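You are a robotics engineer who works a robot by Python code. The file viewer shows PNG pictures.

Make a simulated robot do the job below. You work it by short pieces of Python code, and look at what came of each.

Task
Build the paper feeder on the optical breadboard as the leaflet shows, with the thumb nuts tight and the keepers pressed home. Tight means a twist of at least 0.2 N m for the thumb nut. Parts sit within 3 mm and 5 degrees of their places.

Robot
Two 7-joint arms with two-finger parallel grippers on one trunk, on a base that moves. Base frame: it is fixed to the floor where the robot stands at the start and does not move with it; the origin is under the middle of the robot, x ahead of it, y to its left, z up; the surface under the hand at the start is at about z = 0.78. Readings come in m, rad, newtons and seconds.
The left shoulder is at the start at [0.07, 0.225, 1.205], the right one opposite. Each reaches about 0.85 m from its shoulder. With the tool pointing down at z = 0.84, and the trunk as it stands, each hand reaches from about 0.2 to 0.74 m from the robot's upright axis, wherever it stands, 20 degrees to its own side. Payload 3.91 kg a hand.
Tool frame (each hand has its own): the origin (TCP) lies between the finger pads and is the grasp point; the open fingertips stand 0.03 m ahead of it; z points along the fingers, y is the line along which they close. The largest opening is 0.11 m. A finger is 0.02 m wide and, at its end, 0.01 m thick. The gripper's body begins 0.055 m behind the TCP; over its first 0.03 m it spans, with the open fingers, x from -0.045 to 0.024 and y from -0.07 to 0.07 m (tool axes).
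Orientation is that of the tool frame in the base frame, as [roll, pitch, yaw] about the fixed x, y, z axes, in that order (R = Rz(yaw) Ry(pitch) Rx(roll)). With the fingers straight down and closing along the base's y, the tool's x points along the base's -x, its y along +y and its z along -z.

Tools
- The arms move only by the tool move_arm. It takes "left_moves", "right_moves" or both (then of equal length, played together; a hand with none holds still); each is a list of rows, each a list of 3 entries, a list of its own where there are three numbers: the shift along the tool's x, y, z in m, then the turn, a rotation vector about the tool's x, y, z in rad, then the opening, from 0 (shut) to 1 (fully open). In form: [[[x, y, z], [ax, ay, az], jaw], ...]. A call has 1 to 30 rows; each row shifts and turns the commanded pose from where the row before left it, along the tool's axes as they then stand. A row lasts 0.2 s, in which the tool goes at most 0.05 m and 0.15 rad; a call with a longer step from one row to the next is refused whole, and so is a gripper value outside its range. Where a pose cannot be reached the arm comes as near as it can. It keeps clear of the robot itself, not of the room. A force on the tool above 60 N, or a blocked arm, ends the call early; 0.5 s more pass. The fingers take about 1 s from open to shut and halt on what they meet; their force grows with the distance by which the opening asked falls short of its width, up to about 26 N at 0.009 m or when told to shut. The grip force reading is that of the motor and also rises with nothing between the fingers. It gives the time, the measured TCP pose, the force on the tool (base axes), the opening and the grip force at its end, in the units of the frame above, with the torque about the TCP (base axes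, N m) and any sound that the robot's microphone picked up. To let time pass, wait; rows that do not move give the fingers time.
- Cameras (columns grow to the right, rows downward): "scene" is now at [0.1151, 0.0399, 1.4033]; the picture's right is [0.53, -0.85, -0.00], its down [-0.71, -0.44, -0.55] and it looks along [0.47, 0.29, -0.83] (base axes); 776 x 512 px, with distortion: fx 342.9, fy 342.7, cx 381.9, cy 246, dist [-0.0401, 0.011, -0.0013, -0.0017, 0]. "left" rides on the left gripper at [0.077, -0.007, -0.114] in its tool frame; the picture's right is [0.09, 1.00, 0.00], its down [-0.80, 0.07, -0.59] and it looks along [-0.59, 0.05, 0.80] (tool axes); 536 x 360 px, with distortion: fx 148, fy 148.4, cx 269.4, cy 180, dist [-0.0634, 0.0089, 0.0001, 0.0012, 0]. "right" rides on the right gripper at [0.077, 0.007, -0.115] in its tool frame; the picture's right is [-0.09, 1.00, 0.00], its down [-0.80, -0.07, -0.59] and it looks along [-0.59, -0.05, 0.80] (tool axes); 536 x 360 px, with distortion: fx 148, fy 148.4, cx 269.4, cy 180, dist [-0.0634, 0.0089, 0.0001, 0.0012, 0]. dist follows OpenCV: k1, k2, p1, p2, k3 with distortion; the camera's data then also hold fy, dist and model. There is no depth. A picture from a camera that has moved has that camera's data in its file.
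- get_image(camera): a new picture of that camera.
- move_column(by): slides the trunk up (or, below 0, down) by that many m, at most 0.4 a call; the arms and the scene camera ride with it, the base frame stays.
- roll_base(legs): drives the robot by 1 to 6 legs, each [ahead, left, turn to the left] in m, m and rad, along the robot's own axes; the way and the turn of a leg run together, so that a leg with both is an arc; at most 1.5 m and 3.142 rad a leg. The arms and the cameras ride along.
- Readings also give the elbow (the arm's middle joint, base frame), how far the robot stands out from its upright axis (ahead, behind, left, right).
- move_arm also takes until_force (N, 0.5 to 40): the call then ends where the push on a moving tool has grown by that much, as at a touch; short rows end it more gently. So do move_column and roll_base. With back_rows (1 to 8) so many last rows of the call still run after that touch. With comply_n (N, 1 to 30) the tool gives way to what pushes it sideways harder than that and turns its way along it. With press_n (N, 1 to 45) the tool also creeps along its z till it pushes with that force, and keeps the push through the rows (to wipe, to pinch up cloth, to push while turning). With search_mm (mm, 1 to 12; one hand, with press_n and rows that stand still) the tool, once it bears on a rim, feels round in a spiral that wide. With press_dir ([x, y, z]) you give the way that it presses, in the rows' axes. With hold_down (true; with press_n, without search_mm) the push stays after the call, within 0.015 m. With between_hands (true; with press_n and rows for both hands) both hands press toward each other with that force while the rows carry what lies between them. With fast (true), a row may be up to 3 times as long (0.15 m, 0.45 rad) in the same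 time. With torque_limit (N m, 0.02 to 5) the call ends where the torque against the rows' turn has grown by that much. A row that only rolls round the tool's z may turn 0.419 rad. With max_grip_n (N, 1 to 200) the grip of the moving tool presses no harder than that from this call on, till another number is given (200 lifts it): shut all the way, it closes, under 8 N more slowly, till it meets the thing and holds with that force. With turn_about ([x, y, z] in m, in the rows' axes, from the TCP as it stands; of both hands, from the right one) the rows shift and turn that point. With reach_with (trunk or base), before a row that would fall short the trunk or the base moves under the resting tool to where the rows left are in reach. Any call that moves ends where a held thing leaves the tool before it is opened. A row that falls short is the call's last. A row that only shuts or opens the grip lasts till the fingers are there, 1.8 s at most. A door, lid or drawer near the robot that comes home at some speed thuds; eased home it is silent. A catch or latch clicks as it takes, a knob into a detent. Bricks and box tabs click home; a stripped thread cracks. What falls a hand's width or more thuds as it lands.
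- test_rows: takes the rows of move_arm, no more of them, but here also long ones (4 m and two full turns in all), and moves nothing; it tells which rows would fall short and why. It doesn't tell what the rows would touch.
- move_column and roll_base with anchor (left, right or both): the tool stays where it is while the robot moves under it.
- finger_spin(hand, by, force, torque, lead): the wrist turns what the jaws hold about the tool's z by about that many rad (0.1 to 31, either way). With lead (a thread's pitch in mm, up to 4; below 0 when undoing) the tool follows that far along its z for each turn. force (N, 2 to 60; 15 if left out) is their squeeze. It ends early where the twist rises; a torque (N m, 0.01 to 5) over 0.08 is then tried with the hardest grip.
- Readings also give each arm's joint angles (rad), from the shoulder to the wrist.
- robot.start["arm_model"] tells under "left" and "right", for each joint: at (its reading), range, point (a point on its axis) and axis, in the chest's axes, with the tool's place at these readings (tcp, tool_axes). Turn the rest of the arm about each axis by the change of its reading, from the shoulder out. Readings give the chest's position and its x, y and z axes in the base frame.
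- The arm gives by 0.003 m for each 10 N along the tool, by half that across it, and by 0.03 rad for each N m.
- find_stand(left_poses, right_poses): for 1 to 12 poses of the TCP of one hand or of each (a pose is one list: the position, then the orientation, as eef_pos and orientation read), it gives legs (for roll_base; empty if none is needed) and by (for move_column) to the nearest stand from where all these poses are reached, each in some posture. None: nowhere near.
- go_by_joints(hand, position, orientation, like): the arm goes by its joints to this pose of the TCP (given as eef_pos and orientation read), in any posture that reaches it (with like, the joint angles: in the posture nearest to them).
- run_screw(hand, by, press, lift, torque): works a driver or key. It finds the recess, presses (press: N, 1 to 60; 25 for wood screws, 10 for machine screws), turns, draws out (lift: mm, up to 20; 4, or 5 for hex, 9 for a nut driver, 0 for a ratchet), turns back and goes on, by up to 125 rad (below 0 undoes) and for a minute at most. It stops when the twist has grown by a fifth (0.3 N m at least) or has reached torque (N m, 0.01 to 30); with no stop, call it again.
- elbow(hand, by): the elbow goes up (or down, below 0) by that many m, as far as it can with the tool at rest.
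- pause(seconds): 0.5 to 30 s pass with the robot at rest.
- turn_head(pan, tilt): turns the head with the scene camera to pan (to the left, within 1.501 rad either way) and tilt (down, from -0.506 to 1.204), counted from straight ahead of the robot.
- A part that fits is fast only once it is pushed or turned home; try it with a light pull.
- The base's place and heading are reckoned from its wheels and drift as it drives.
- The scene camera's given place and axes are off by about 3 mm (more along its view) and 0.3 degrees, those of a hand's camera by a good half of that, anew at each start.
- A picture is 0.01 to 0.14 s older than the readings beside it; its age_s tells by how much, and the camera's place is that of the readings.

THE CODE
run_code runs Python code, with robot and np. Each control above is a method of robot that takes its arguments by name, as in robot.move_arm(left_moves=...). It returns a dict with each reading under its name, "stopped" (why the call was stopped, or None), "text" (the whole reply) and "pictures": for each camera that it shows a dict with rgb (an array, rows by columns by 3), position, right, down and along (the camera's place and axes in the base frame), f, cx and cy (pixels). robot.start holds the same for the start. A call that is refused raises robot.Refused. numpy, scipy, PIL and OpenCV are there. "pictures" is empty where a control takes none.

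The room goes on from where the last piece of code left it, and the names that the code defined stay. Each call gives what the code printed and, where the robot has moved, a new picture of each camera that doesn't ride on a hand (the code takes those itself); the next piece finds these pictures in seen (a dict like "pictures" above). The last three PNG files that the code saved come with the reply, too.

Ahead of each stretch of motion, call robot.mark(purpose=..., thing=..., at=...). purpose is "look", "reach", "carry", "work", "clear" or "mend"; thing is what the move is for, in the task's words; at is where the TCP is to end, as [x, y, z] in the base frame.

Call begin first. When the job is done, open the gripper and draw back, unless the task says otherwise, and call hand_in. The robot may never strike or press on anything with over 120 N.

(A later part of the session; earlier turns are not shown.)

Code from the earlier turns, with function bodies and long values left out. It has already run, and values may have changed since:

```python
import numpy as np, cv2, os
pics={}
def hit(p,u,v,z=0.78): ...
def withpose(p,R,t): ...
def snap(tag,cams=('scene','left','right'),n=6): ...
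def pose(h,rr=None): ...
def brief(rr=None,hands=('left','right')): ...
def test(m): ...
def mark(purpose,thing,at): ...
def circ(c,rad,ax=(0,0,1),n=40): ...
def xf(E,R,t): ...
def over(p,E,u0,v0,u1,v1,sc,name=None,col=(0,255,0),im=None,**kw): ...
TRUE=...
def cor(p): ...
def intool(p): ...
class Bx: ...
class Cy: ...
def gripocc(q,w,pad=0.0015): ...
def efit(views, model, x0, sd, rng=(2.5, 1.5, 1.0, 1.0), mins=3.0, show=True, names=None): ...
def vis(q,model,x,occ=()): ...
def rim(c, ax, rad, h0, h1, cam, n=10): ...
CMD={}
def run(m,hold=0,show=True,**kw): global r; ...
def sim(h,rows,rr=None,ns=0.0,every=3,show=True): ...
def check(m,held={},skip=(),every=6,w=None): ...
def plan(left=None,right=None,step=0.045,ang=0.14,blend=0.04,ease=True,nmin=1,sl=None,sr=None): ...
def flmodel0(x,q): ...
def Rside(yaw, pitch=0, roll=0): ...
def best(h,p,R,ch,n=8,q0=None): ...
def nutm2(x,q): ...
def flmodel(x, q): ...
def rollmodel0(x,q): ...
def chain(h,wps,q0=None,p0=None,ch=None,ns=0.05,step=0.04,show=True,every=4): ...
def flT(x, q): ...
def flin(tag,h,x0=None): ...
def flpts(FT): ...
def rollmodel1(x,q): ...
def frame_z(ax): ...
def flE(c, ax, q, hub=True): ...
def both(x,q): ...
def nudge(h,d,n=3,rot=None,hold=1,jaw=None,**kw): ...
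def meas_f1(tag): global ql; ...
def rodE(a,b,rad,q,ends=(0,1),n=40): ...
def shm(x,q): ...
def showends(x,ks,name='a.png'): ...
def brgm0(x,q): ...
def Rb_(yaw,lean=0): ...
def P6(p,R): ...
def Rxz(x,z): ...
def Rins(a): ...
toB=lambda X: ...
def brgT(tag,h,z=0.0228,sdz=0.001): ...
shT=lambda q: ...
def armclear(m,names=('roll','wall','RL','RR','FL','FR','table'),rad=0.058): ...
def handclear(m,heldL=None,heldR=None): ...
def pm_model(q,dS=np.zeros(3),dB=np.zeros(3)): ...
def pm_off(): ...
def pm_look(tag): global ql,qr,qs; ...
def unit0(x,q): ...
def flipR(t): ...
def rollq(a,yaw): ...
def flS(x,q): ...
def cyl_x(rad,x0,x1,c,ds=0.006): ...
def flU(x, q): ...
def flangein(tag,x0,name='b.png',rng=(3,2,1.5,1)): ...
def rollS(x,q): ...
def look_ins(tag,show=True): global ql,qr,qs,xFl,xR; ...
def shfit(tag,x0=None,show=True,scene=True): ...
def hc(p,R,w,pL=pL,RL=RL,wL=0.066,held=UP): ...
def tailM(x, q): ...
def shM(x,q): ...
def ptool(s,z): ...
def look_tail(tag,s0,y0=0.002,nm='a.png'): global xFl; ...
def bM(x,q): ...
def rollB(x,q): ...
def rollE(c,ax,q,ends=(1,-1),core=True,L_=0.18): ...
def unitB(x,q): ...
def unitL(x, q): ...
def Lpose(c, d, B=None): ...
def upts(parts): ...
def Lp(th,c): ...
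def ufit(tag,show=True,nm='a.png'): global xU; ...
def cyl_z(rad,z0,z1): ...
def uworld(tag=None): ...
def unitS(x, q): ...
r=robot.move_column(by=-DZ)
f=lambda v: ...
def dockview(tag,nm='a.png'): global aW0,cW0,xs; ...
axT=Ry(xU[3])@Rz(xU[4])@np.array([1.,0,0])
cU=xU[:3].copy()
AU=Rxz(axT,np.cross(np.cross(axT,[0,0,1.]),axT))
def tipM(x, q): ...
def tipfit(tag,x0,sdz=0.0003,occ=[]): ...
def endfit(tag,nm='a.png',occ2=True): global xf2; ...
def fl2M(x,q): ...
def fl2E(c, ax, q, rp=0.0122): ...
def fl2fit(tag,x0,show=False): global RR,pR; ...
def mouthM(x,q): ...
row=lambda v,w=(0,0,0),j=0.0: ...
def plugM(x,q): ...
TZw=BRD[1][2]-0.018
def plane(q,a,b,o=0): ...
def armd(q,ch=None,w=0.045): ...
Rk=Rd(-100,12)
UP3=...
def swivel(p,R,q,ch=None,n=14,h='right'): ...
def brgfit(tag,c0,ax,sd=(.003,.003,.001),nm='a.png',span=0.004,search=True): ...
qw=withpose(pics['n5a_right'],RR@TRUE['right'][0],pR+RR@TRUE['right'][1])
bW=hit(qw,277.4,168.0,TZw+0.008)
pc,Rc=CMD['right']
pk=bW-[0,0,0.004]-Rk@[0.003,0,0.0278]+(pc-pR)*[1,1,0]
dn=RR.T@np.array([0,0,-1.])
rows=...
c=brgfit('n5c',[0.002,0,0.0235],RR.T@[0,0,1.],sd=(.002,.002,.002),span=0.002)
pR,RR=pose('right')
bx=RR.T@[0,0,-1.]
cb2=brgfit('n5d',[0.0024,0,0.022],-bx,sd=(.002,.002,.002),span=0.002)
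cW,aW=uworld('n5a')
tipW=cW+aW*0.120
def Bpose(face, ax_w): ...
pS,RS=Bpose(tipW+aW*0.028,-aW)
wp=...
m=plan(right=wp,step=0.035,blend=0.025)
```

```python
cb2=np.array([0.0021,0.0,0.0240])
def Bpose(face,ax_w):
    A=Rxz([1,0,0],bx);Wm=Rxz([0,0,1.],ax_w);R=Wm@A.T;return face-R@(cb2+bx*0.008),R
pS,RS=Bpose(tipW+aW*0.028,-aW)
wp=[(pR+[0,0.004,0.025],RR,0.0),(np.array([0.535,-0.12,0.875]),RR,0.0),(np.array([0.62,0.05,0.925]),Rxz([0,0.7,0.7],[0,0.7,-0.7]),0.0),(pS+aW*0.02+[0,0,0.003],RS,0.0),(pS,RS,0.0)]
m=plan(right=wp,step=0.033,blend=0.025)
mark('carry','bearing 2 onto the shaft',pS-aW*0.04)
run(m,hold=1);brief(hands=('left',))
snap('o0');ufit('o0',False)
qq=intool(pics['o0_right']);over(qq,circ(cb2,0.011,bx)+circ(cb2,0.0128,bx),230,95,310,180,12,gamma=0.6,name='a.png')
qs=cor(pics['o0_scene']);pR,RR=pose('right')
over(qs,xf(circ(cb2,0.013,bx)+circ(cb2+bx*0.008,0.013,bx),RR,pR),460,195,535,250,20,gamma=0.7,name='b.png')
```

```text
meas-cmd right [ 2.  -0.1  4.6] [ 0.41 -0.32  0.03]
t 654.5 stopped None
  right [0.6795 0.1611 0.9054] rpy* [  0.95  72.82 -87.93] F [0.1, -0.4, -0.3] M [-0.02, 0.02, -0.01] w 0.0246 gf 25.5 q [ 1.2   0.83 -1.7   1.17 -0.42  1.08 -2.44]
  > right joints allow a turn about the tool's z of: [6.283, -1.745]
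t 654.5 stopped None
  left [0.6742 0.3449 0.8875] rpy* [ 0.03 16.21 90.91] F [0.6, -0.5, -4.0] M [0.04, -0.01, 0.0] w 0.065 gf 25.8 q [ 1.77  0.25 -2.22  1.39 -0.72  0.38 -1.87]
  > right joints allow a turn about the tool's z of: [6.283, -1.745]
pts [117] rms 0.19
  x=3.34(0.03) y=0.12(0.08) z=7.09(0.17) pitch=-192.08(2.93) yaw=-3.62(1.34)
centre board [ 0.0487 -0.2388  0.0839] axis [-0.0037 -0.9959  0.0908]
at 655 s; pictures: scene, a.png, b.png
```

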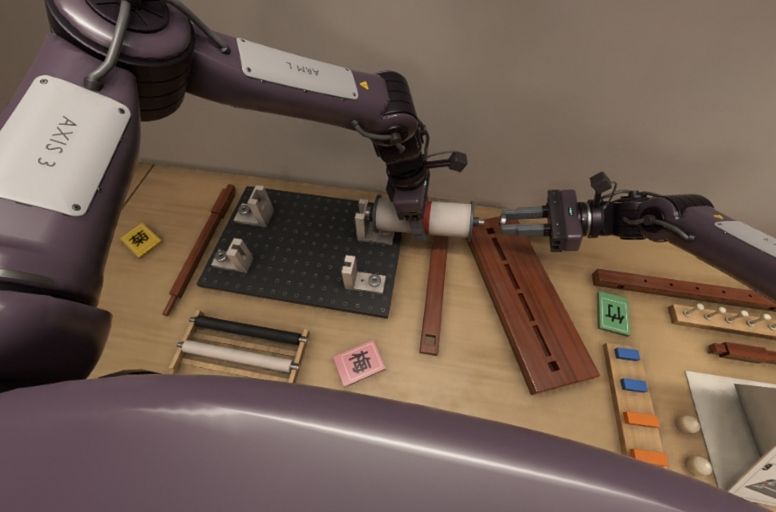

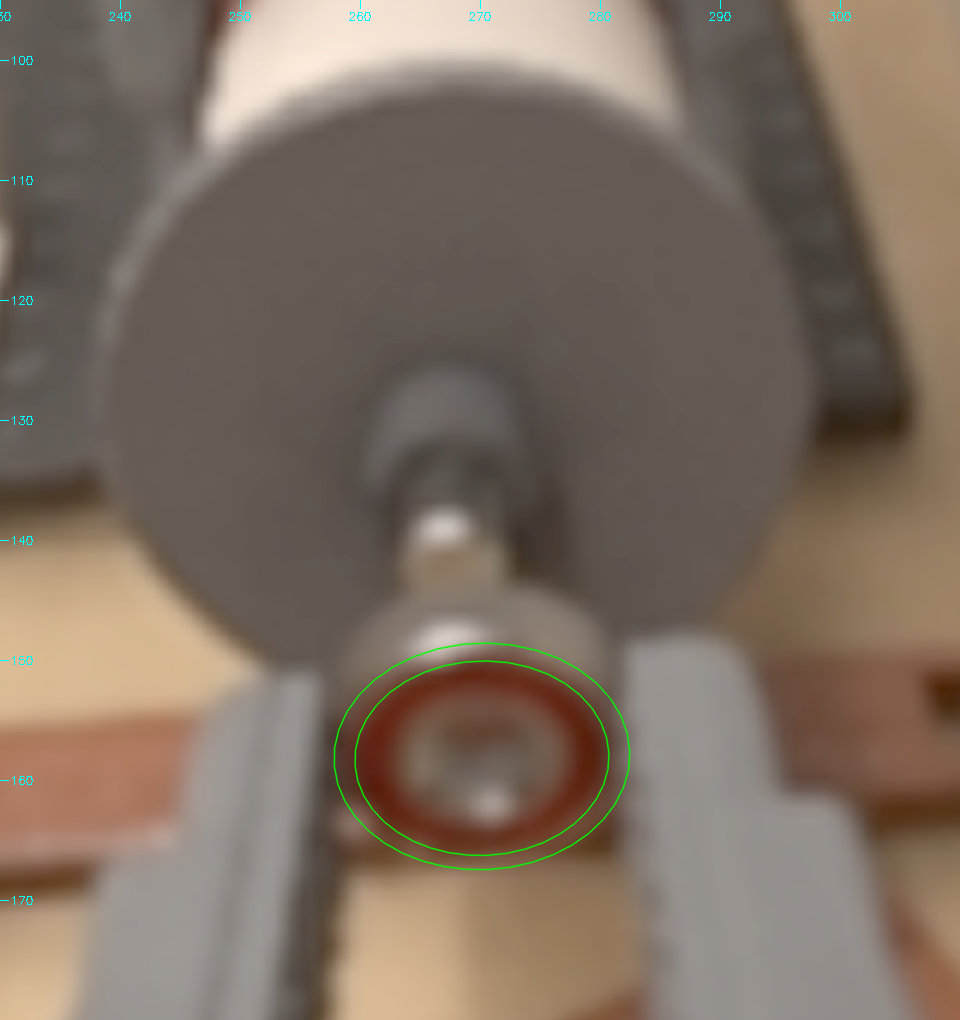

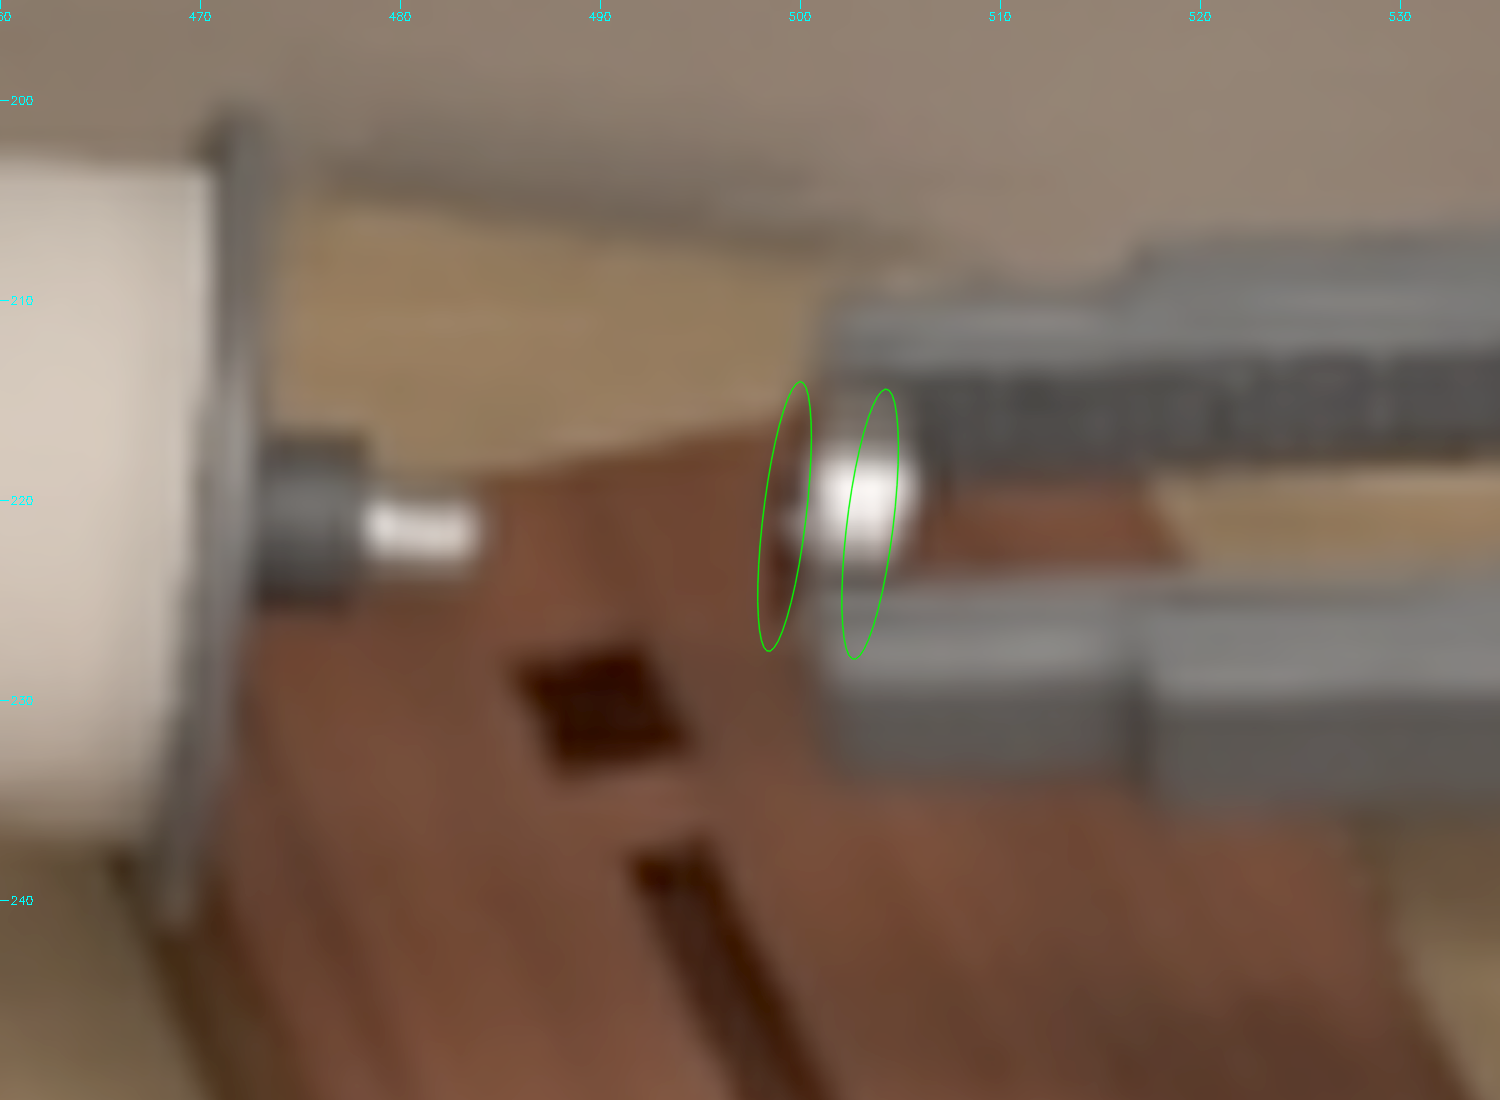

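```python
def hubfit(tag,nm='a.png'):
    qq=intool(pics[tag+'_right']);rd=pics[tag+'_right']['read'];pR,RR=pose('right',rd);c,a=uworld(tag);aT=RR.T@a
    oc=gripocc(qq,rd['right_grip_width'],0.001)+[Cy(0.0142,-0.001,0.009,frame_z(bx),cb2)]
    def M(x,q):
        c=x[:3];F=frame_z(aT)
        return circ(c-aT*0.002,0.040,aT,n=181)+circ(c+aT*0.0003,0.0085,aT,n=41)+rim(c,aT,0.0085,0.001,0.012,q['position'],n=12)+circ(c+aT*0.0128,0.0084,aT,n=41),[Cy(0.0082,0,0.0127,F,c),Cy(0.0055,0,0.026,F,c)]
    e0=RR.T@(c+a*0.095-pR);x=efit([(qq,oc)],M,e0,[.003,.003,.002],names='x y z'.split(),rng=(3,2,1.5,1),mins=2);print('kinematic',e0*1000,'axis',-aT,'bearing axis',bx)
    tip=x+aT*0.025;over(qq,vis(qq,M,x,oc)+circ(tip,0.004,aT)+circ(cb2,0.011,bx),230,95,310,180,12,gamma=0.6,name=nm)
    A=Rxz([1,0,0],bx);print('tip - bearing front face (up, aside, along)',A.T@(tip-cb2-bx*0.008)*1000);return tip,aT,A
tip,aT,A=hubfit('o0')
dockview('o0','c.png')
```

```text
pts [192] rms 0.17
  x=10.58(0.09) y=-2.51(0.09) z=83.00(0.37)
kinematic [10.3606 -1.8821 84.8003] axis [0.2073 0.0006 0.9783] bearing axis [0.2153 0.0025 0.9765]
tip - bearing front face (up, aside, along) [-4.2108 -2.6158 26.4335]
pts [119] rms 0.17
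  x=1.34(0.41) y=-1.00(0.12) z=-2.06(0.54) yaw=2.24(3.12) pitch=-1.77(3.78)
roll centre (scene) [ 0.0501 -0.2398  0.0819]
at 655 s; pictures: a.png, c.png
```

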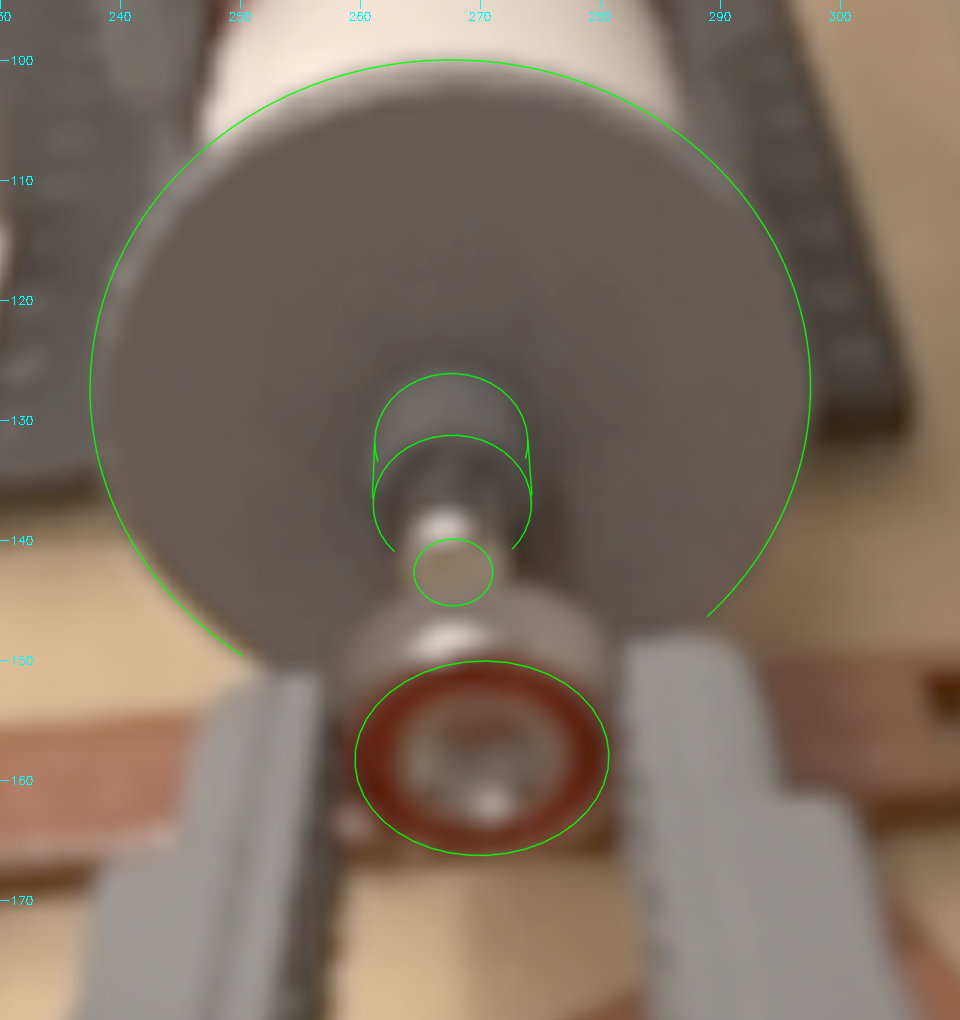

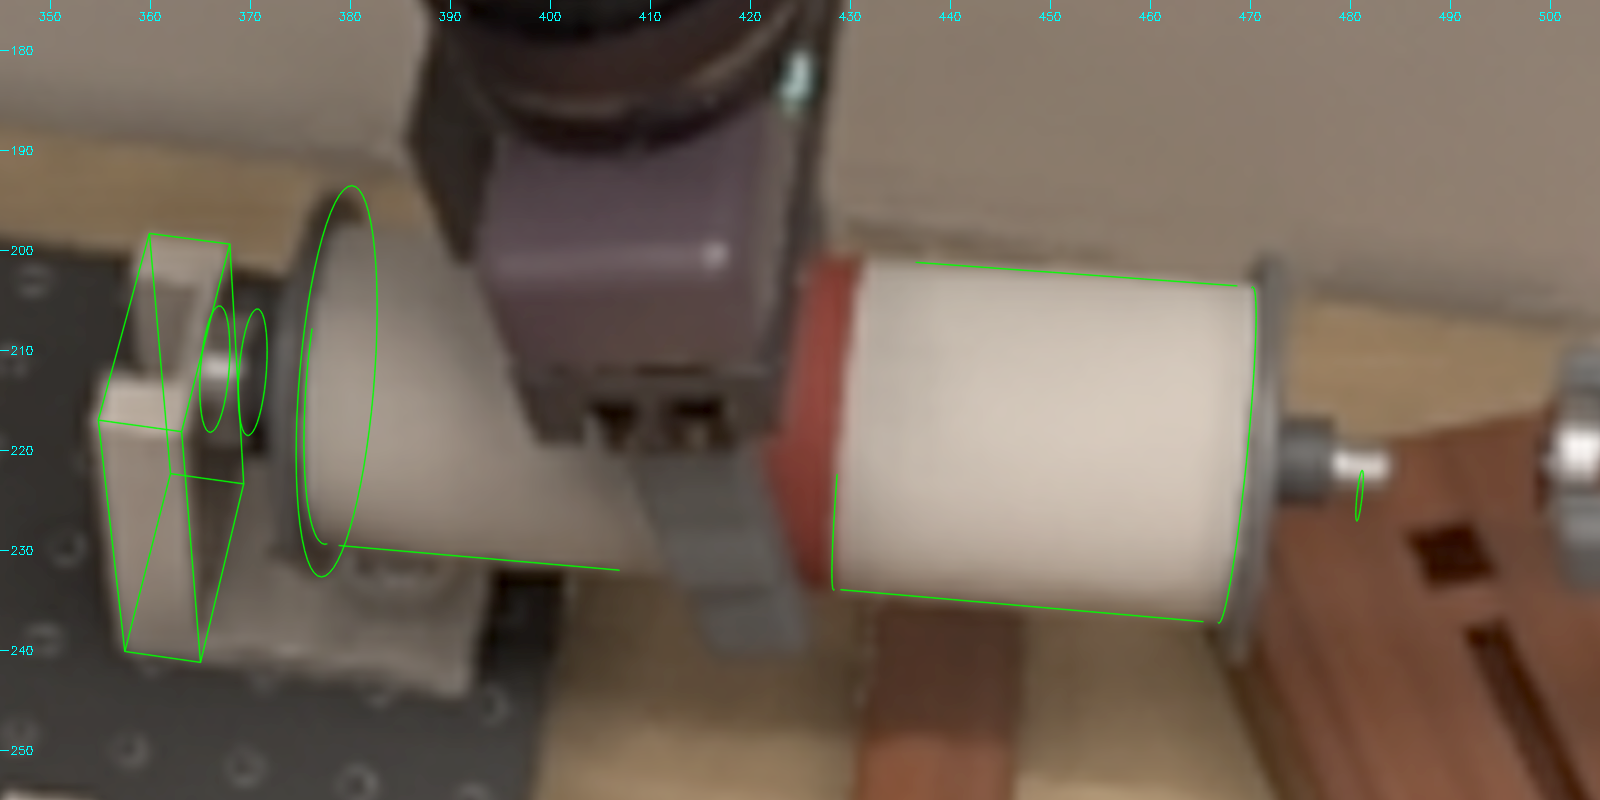

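```python
d=A@np.array([-0.005,-0.0026,0.024]);n=4
wts=[0.3,0.35,0.25,0.1]
run({'right_moves':[row(d*w_) for w_ in wts]},hold=2)
snap('o1');tip,aT,A=hubfit('o1')
qs=cor(pics['o1_scene']);over(qs,[],460,200,510,245,22,gamma=0.7,name='b.png')
qq=intool(pics['o1_left']);over(qq,[],250,0,315,35,22,gamma=0.6,name='c.png')
```

```text
meas-cmd right [ 1.7 -0.9  1.4] [ 0.35 -0.29 -0.14]
t 655.8 stopped None
  right [0.6762 0.1837 0.8951] rpy* [  0.84  72.77 -88.21] F [0.2, -0.2, -0.6] M [-0.02, 0.0, 0.01] w 0.0246 gf 26.1 q [ 1.15  0.79 -1.69  1.17 -0.38  1.03 -2.43]
  > right joints allow a turn about the tool's z of: [6.283, -1.571]
pts [185] rms 0.19
  x=12.90(0.07) y=1.34(0.07) z=57.54(0.26)
kinematic [13.2389  1.2671 60.089 ] axis [ 0.2083 -0.004   0.978 ] bearing axis [0.2153 0.0025 0.9765]
tip - bearing front face (up, aside, along) [3.5019 1.4207 2.0829]
at 656 s; pictures: scene, a.png, b.png, c.png
```

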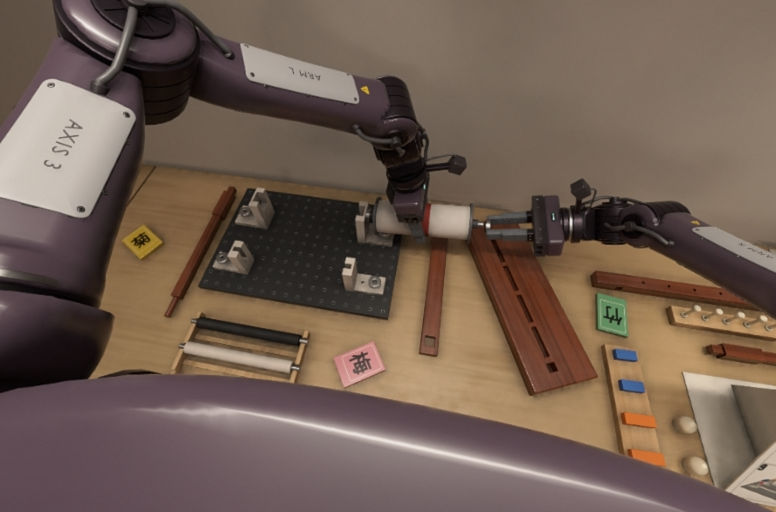

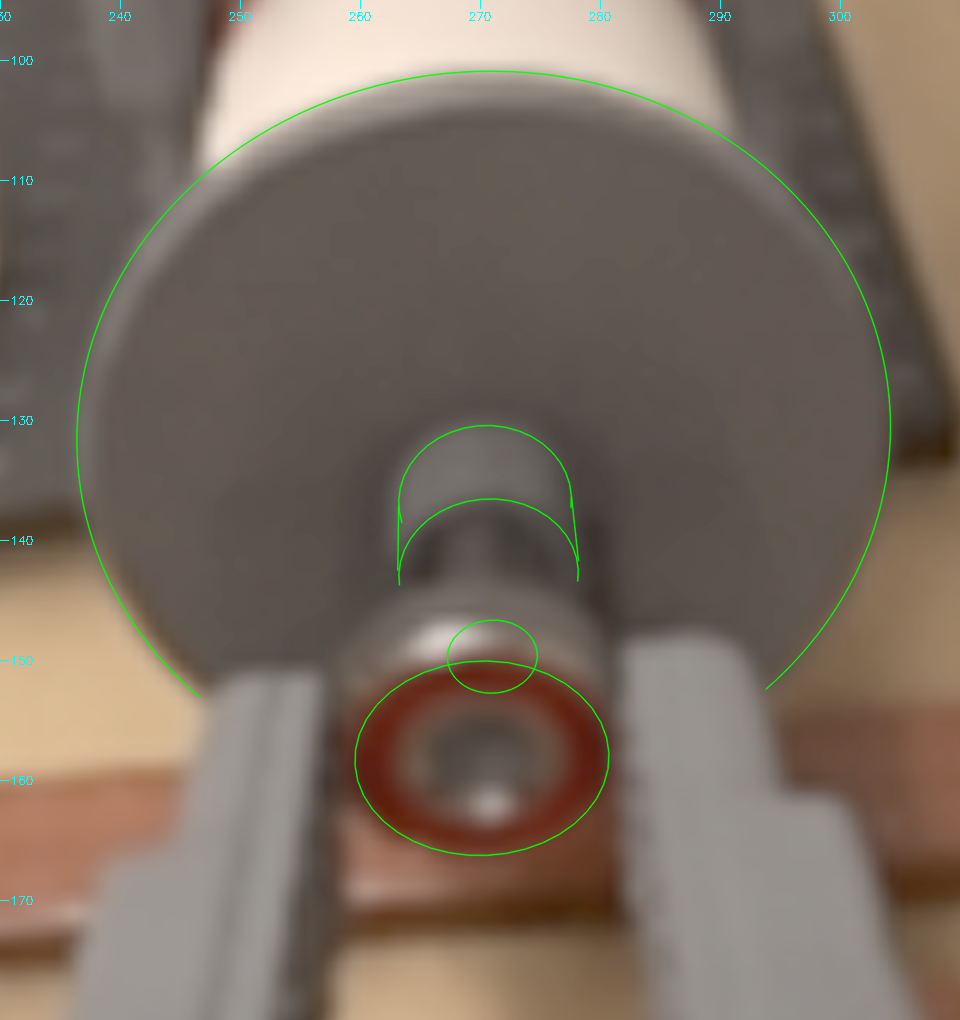

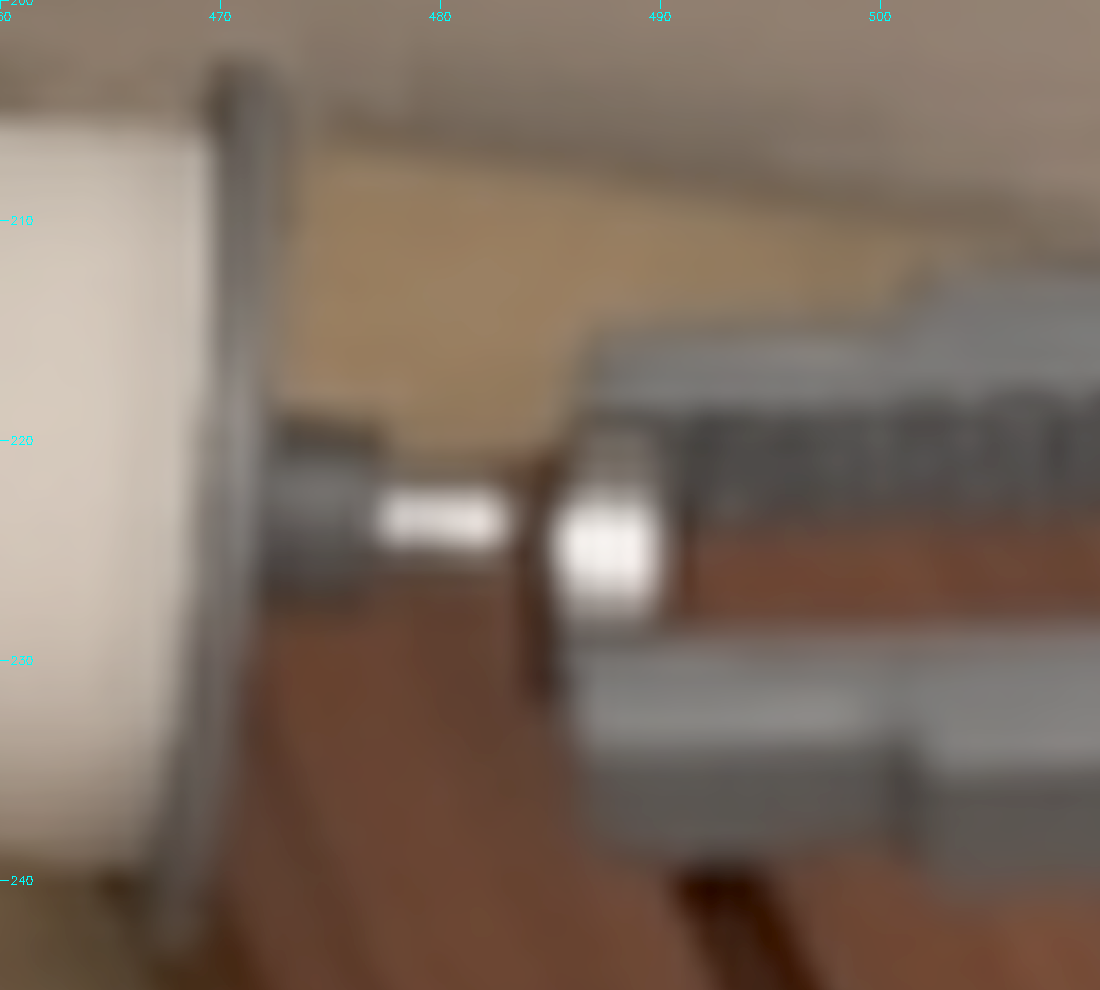

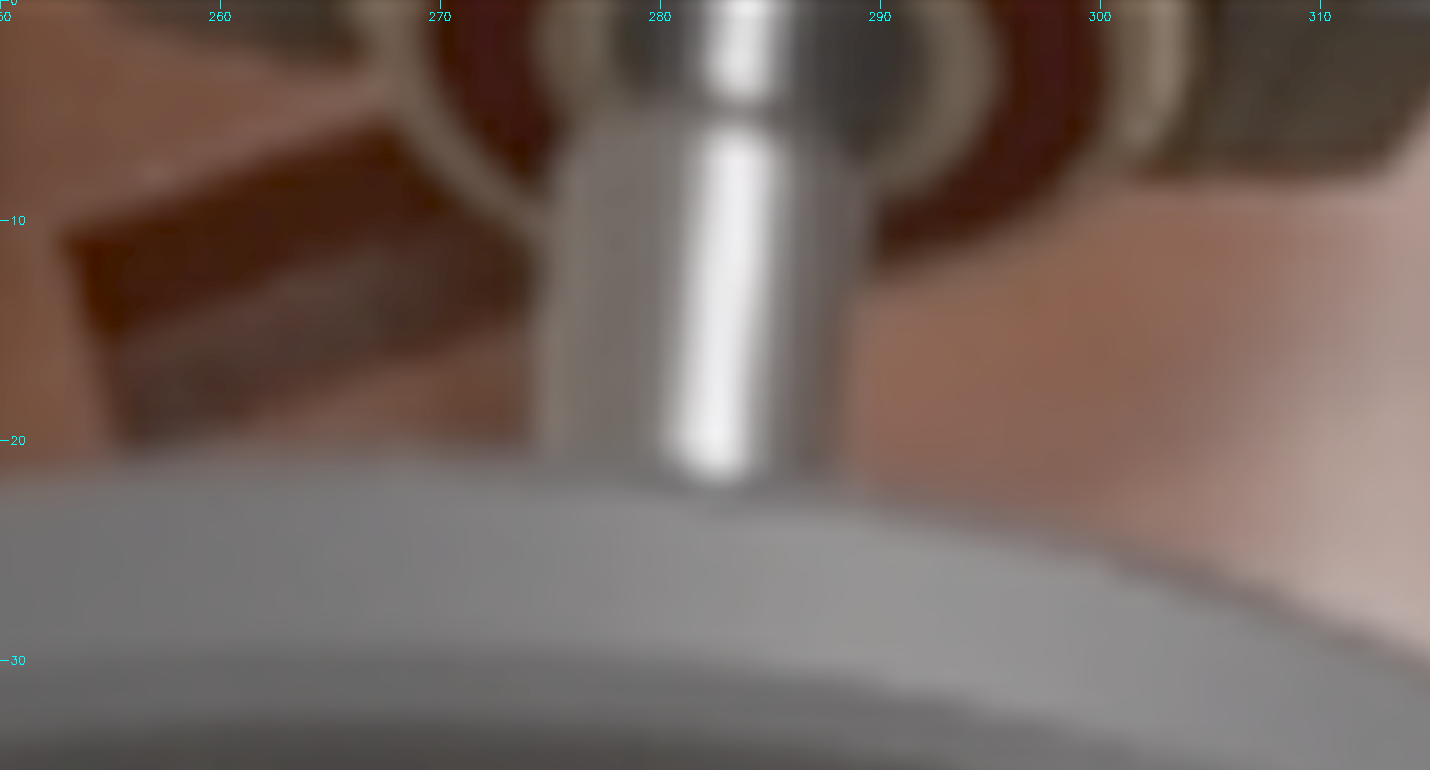

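```python
d=A@np.array([0.002,0.0014,0.0015])
run({'right_moves':[row(d/2)]*2},hold=2)
snap('o2');tip,aT,A=hubfit('o2')
qs=cor(pics['o2_scene']);over(qs,[],460,200,510,245,22,gamma=0.7,name='b.png')
qq=intool(pics['o2_left']);over(qq,[],250,0,315,35,22,gamma=0.6,name='c.png')
```

```text
meas-cmd right [-0.4  0.5  1.7] [ 0.24 -0.31 -0.14]
t 656.7 stopped None
  right [0.6755 0.1868 0.8973] rpy* [  0.89  72.65 -88.15] F [0.6, -0.2, 0.6] M [-0.04, 0.0, 0.0] w 0.0246 gf 25.7 q [ 1.16  0.8  -1.69  1.18 -0.39  1.03 -2.42]
  > right joints allow a turn about the tool's z of: [6.283, -1.571]
pts [182] rms 0.19
  x=10.16(0.07) y=1.01(0.07) z=56.46(0.29)
kinematic [10.3278  1.9047 57.7493] axis [ 0.2103 -0.004   0.9776] bearing axis [0.2153 0.0025 0.9765]
tip - bearing front face (up, aside, along) [1.0136 1.0939 0.4416]
at 657 s; pictures: scene, a.png, b.png, c.png
```

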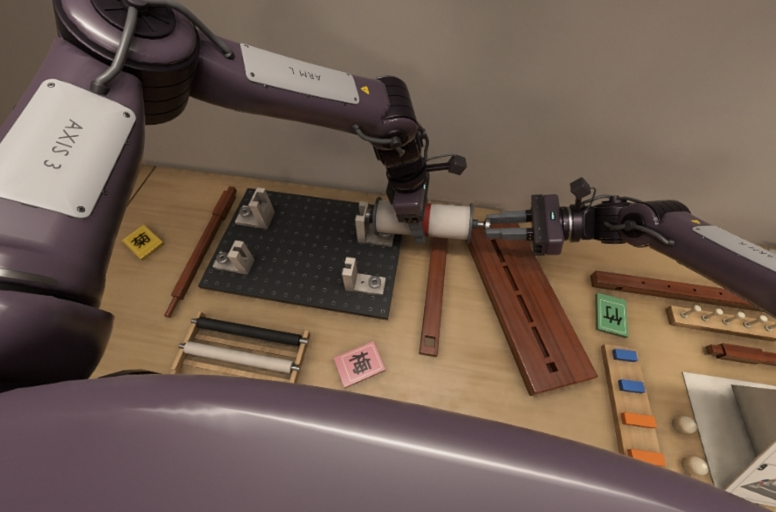

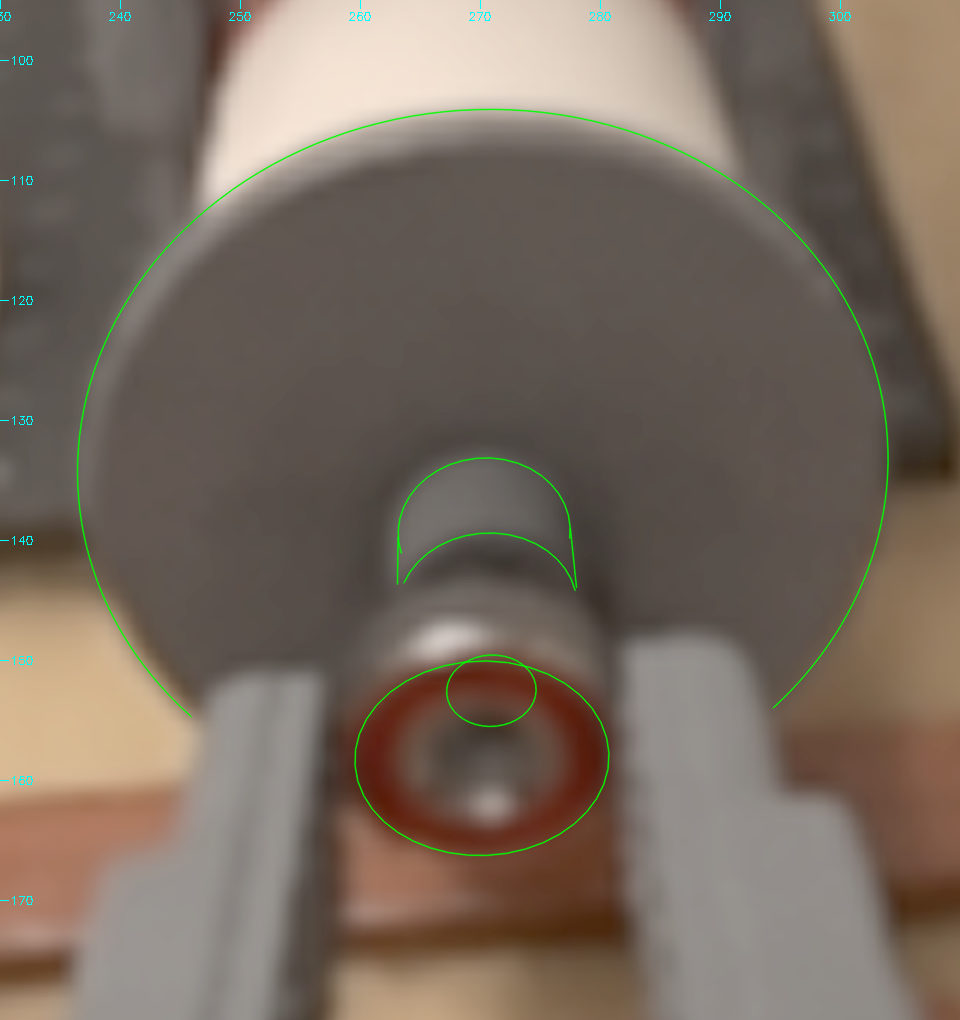

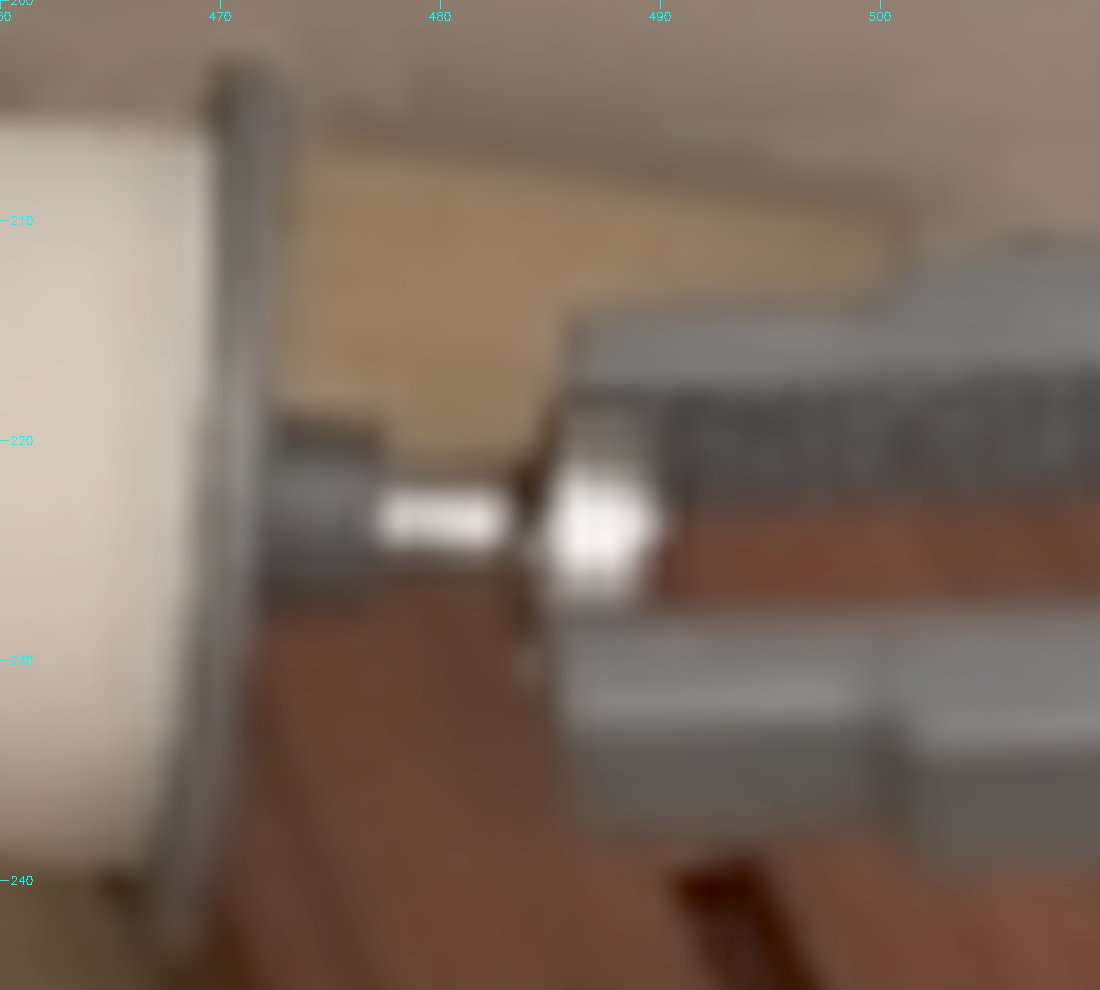

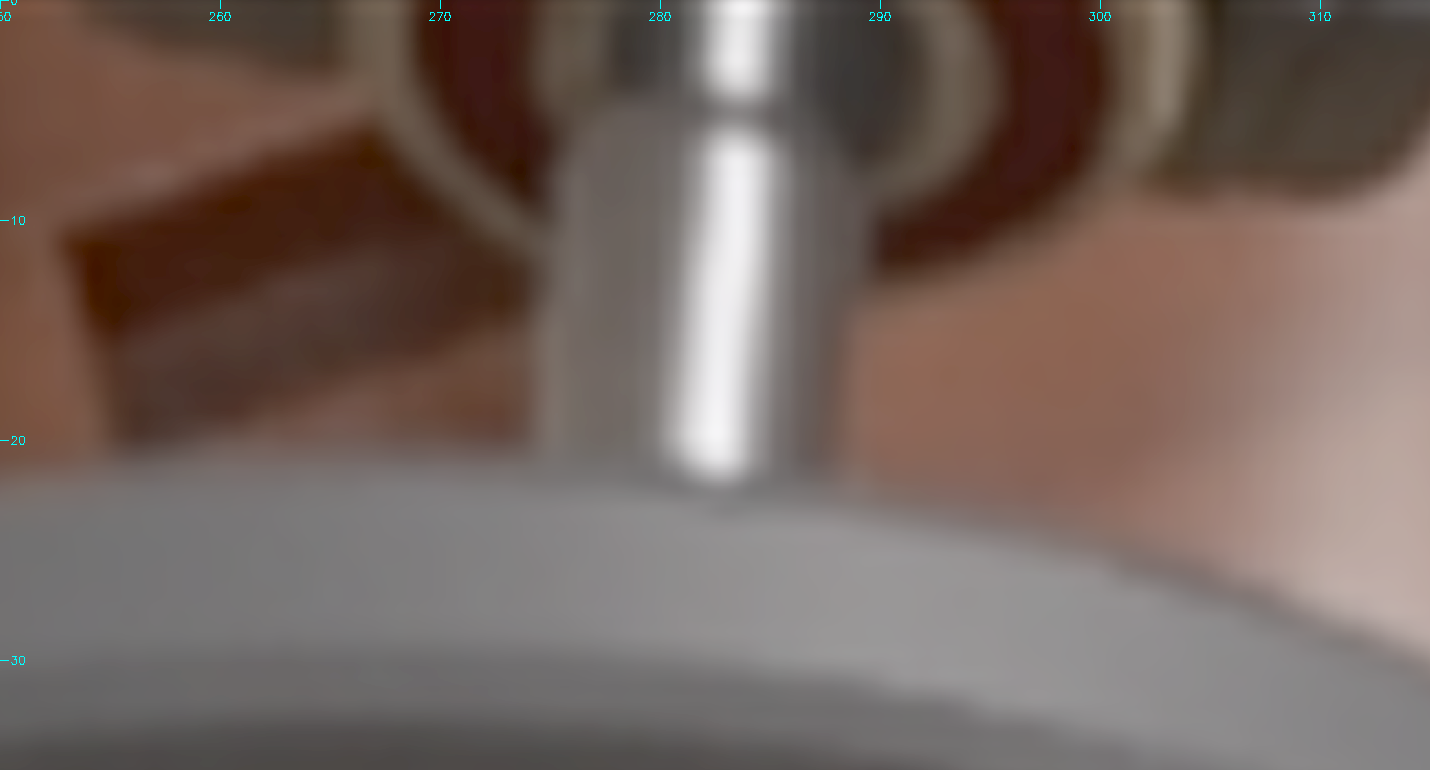

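```python
def tipM2(x,q):
    t=cU+AU@x[:3];d=AU[:,0]
    return rim(t,-d,0.005,0.0015,0.012,q['position'],n=20)+circ(t-d*0.001,0.005,d,n=41),[Cy(0.0049,0.0012,0.04,frame_z(-d),t),Cy(0.0405,0.089,0.096,frame_z(axT),cU)]
def both(tag):
    qq=intool(pics[tag+'_left']);out=[]
    xt=efit([(intool(pics['n5a_left']),[])],tipM2,[0.120,0,0.0005],[.002,.002,0],names='along aside down'.split(),rng=(1.5,1,1),mins=1.5)
    BM=lambda x,q:(sum([circ(cU+AU@x,rad,AU[:,0],n=81) for rad in (0.011,0.00727,0.0052)],[]),[Cy(0.0056,-0.03,0.0005,frame_z(axT),cU+AU@xt)])
    for dn in (-0.002,0.0005,0.003):
        xb=efit([(qq,[])],BM,[0.1245+0.47*dn,0.001,dn],[.003,.002,0],names='along aside down'.split(),rng=(2,1.5,1,1),mins=1.5);out.append((xb-xt)*1000);print('bearing-tip',out[-1])
    over(qq,vis(qq,BM,xb)+vis(qq,tipM2,xt),255,0,310,28,26,gamma=0.6,name='c.png');return xt
xt=both('o2')
```

```text
pts [39] rms 0.18
  along=120.20(0.07) aside=0.02(0.06)
pts [11] rms 0.26
  along=123.43(0.14) aside=2.88(0.22)
bearing-tip [ 3.2282  2.8562 -2.5   ]
pts [10] rms 0.27
  along=124.67(0.15) aside=2.41(0.28)
bearing-tip [4.4684 2.3941 0.    ]
pts [12] rms 0.26
  along=125.79(0.15) aside=2.85(0.26)
bearing-tip [5.5891 2.8281 2.5   ]
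at 657 s; pictures: c.png
```

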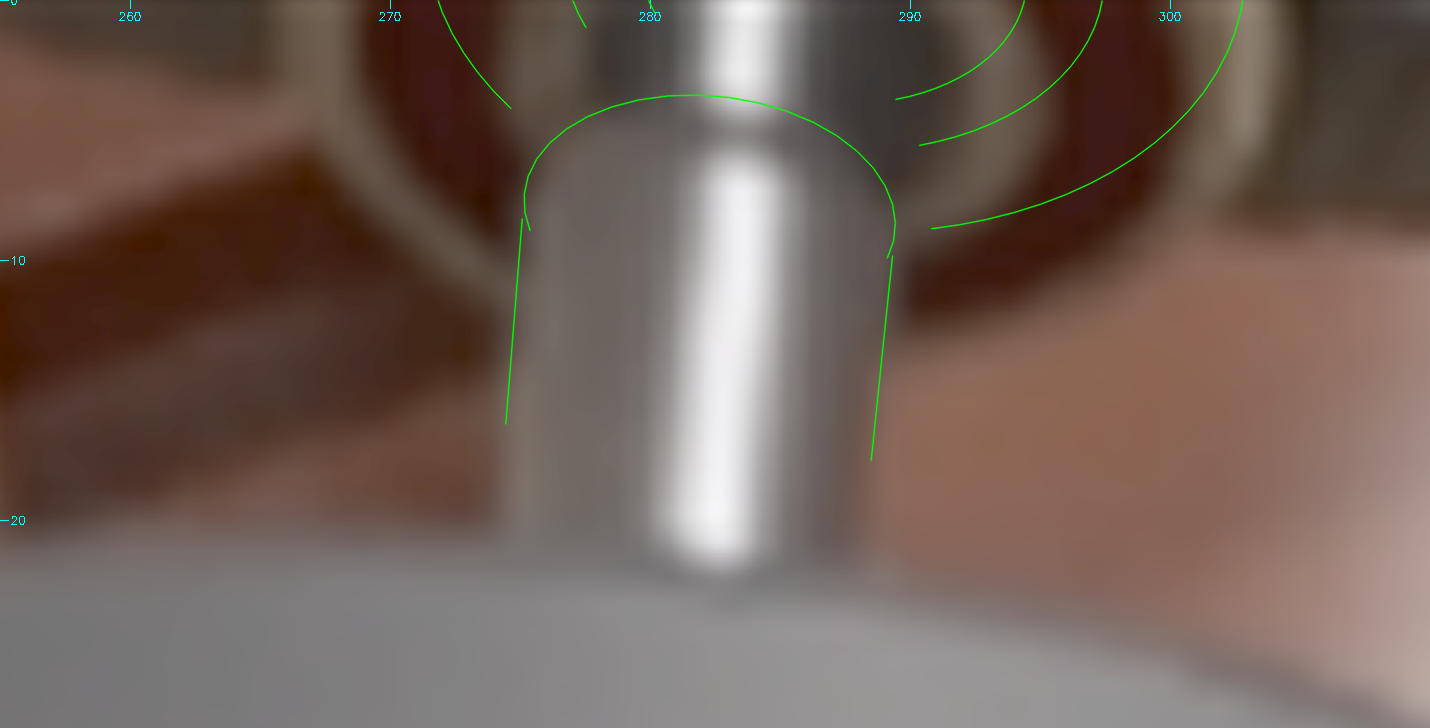

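```python
def both(tag,a0=0.1217,s0=0.0012):
    qq=intool(pics[tag+'_left']);out=[]
    BM=lambda x,q:(sum([circ(cU+AU@x,rad,AU[:,0],n=161) for rad in (0.011,0.00727,0.0128)],[]),[Cy(0.0056,-0.03,0.0005,frame_z(axT),cU+AU@xt)])
    for dn in (-0.002,0.003,0.0005):
        xb=efit([(qq,[])],BM,[a0+0.47*dn,s0,dn],[.003,.002,0],names='along aside down'.split(),rng=(1.2,1,1),mins=1.5);out.append((xb-xt)*1000);print('bearing-tip',out[-1])
    over(qq,vis(qq,BM,xb)+vis(qq,tipM2,xt),255,0,310,28,26,gamma=0.6,name='c.png')
both('o2')
```

```text
pts [126] rms 0.13
  along=120.75(0.05) aside=1.33(0.05)
bearing-tip [ 0.5494  1.3076 -2.5   ]
pts [127] rms 0.14
  along=122.96(0.05) aside=1.69(0.06)
bearing-tip [2.7568 1.6703 2.5   ]
pts [120] rms 0.12
  along=121.85(0.05) aside=1.51(0.05)
bearing-tip [1.6472 1.4867 0.    ]
at 657 s; pictures: c.png
```

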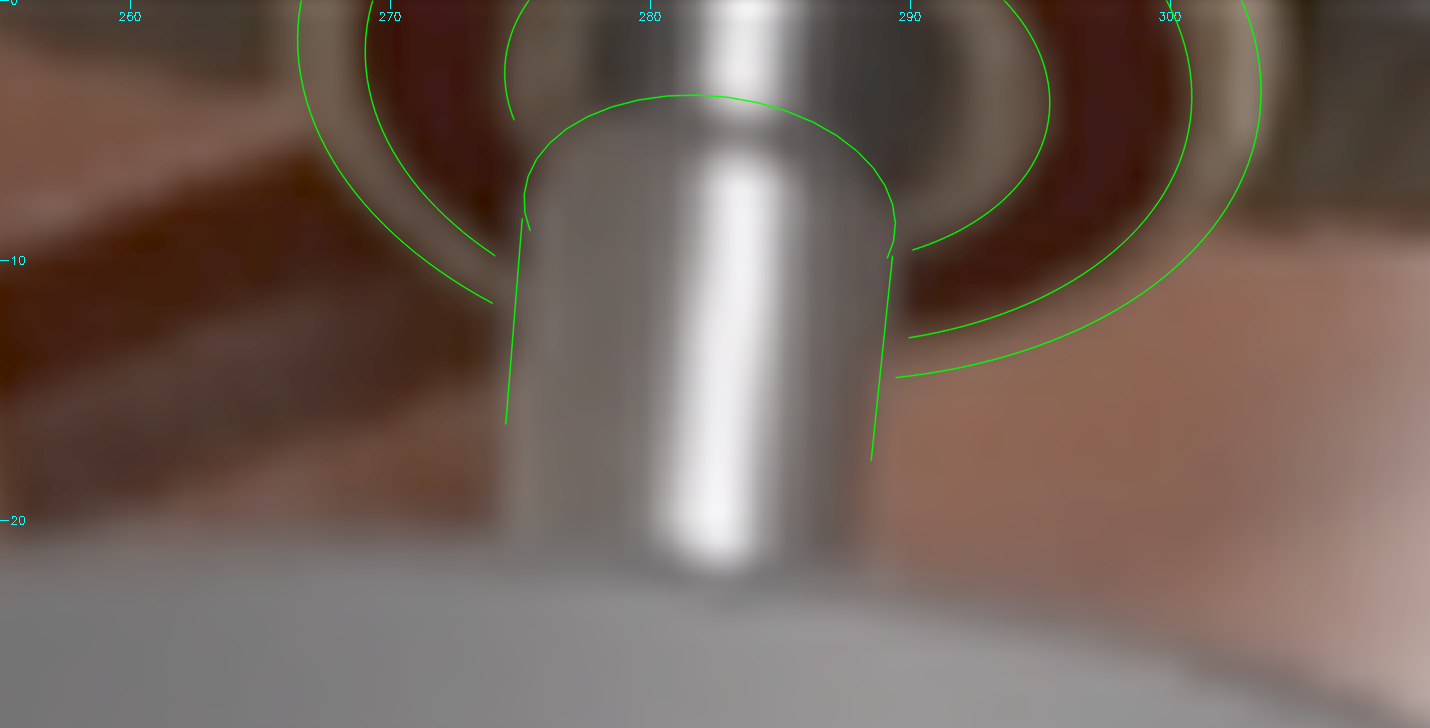

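```python
run({'right_moves':[row(A@np.array([0.0001,0.0011,0.0004]))]},hold=2)
snap('o3');tip,aT,A=hubfit('o3');e_=A.T@(tip-cb2-bx*0.008)
qq=intool(pics['o3_left']);BM=lambda x,q:(sum([circ(cU+AU@x,rad,AU[:,0],n=161) for rad in (0.011,0.00727,0.0128)],[]),[Cy(0.0056,-0.03,0.0005,frame_z(axT),cU+AU@xt)])
xb=efit([(qq,[])],BM,[0.1215,0.0004,0.0005],[.003,.002,0],names='along aside down'.split(),rng=(1.5,1,1),mins=1.5);g0=(xb-xt)[0]*1000
low=(e_[0]*1000-0.6*(g0-e_[2]*1000))/1.264;side=((xb-xt)[1]+e_[1])*500;print('low',low,'side',side,'gap',g0+0.44*low)
if abs(low)<0.8 and abs(side)<0.8:
    run({'right_moves':[row(A@np.array([0,0,0.001]))]*4+[row(A@np.array([0,0,0.002]))]*3+[row(A@np.array([0,0,0.001]))]*5},hold=2,until_force=3);brief(hands=('left',))
    snap('o4');tip,aT,A=hubfit('o4')
    qs=cor(pics['o4_scene']);over(qs,[],460,200,510,245,22,gamma=0.7,name='b.png')
    qq=intool(pics['o4_left']);over(qq,[],250,0,315,35,22,gamma=0.6,name='c.png')
```

```text
meas-cmd right [-1.  -1.8  1.7] [ 0.24 -0.27 -0.03]
t 657.7 stopped None
  right [0.676  0.1849 0.8973] rpy* [  0.78  72.65 -88.15] F [-0.2, 0.5, -0.9] M [-0.01, 0.02, 0.0] w 0.0246 gf 26.7 q [ 1.16  0.79 -1.69  1.18 -0.38  1.03 -2.42]
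  > right joints allow a turn about the tool's z of: [6.283, -1.571]
pts [185] rms 0.19
  x=10.88(0.07) y=0.35(0.06) z=56.15(0.27)
kinematic [10.8999  1.4569 59.5689] axis [ 0.2103 -0.0021  0.9776] bearing axis [0.2153 0.0025 0.9765]
tip - bearing front face (up, aside, along) [1.778  0.3835 0.283 ]
pts [145] rms 0.14
  along=121.51(0.06) aside=0.75(0.05)
low 0.921936562109808 side 0.5551605522269037 gap 1.7098101738360052
at 658 s; pictures: scene, a.png
```

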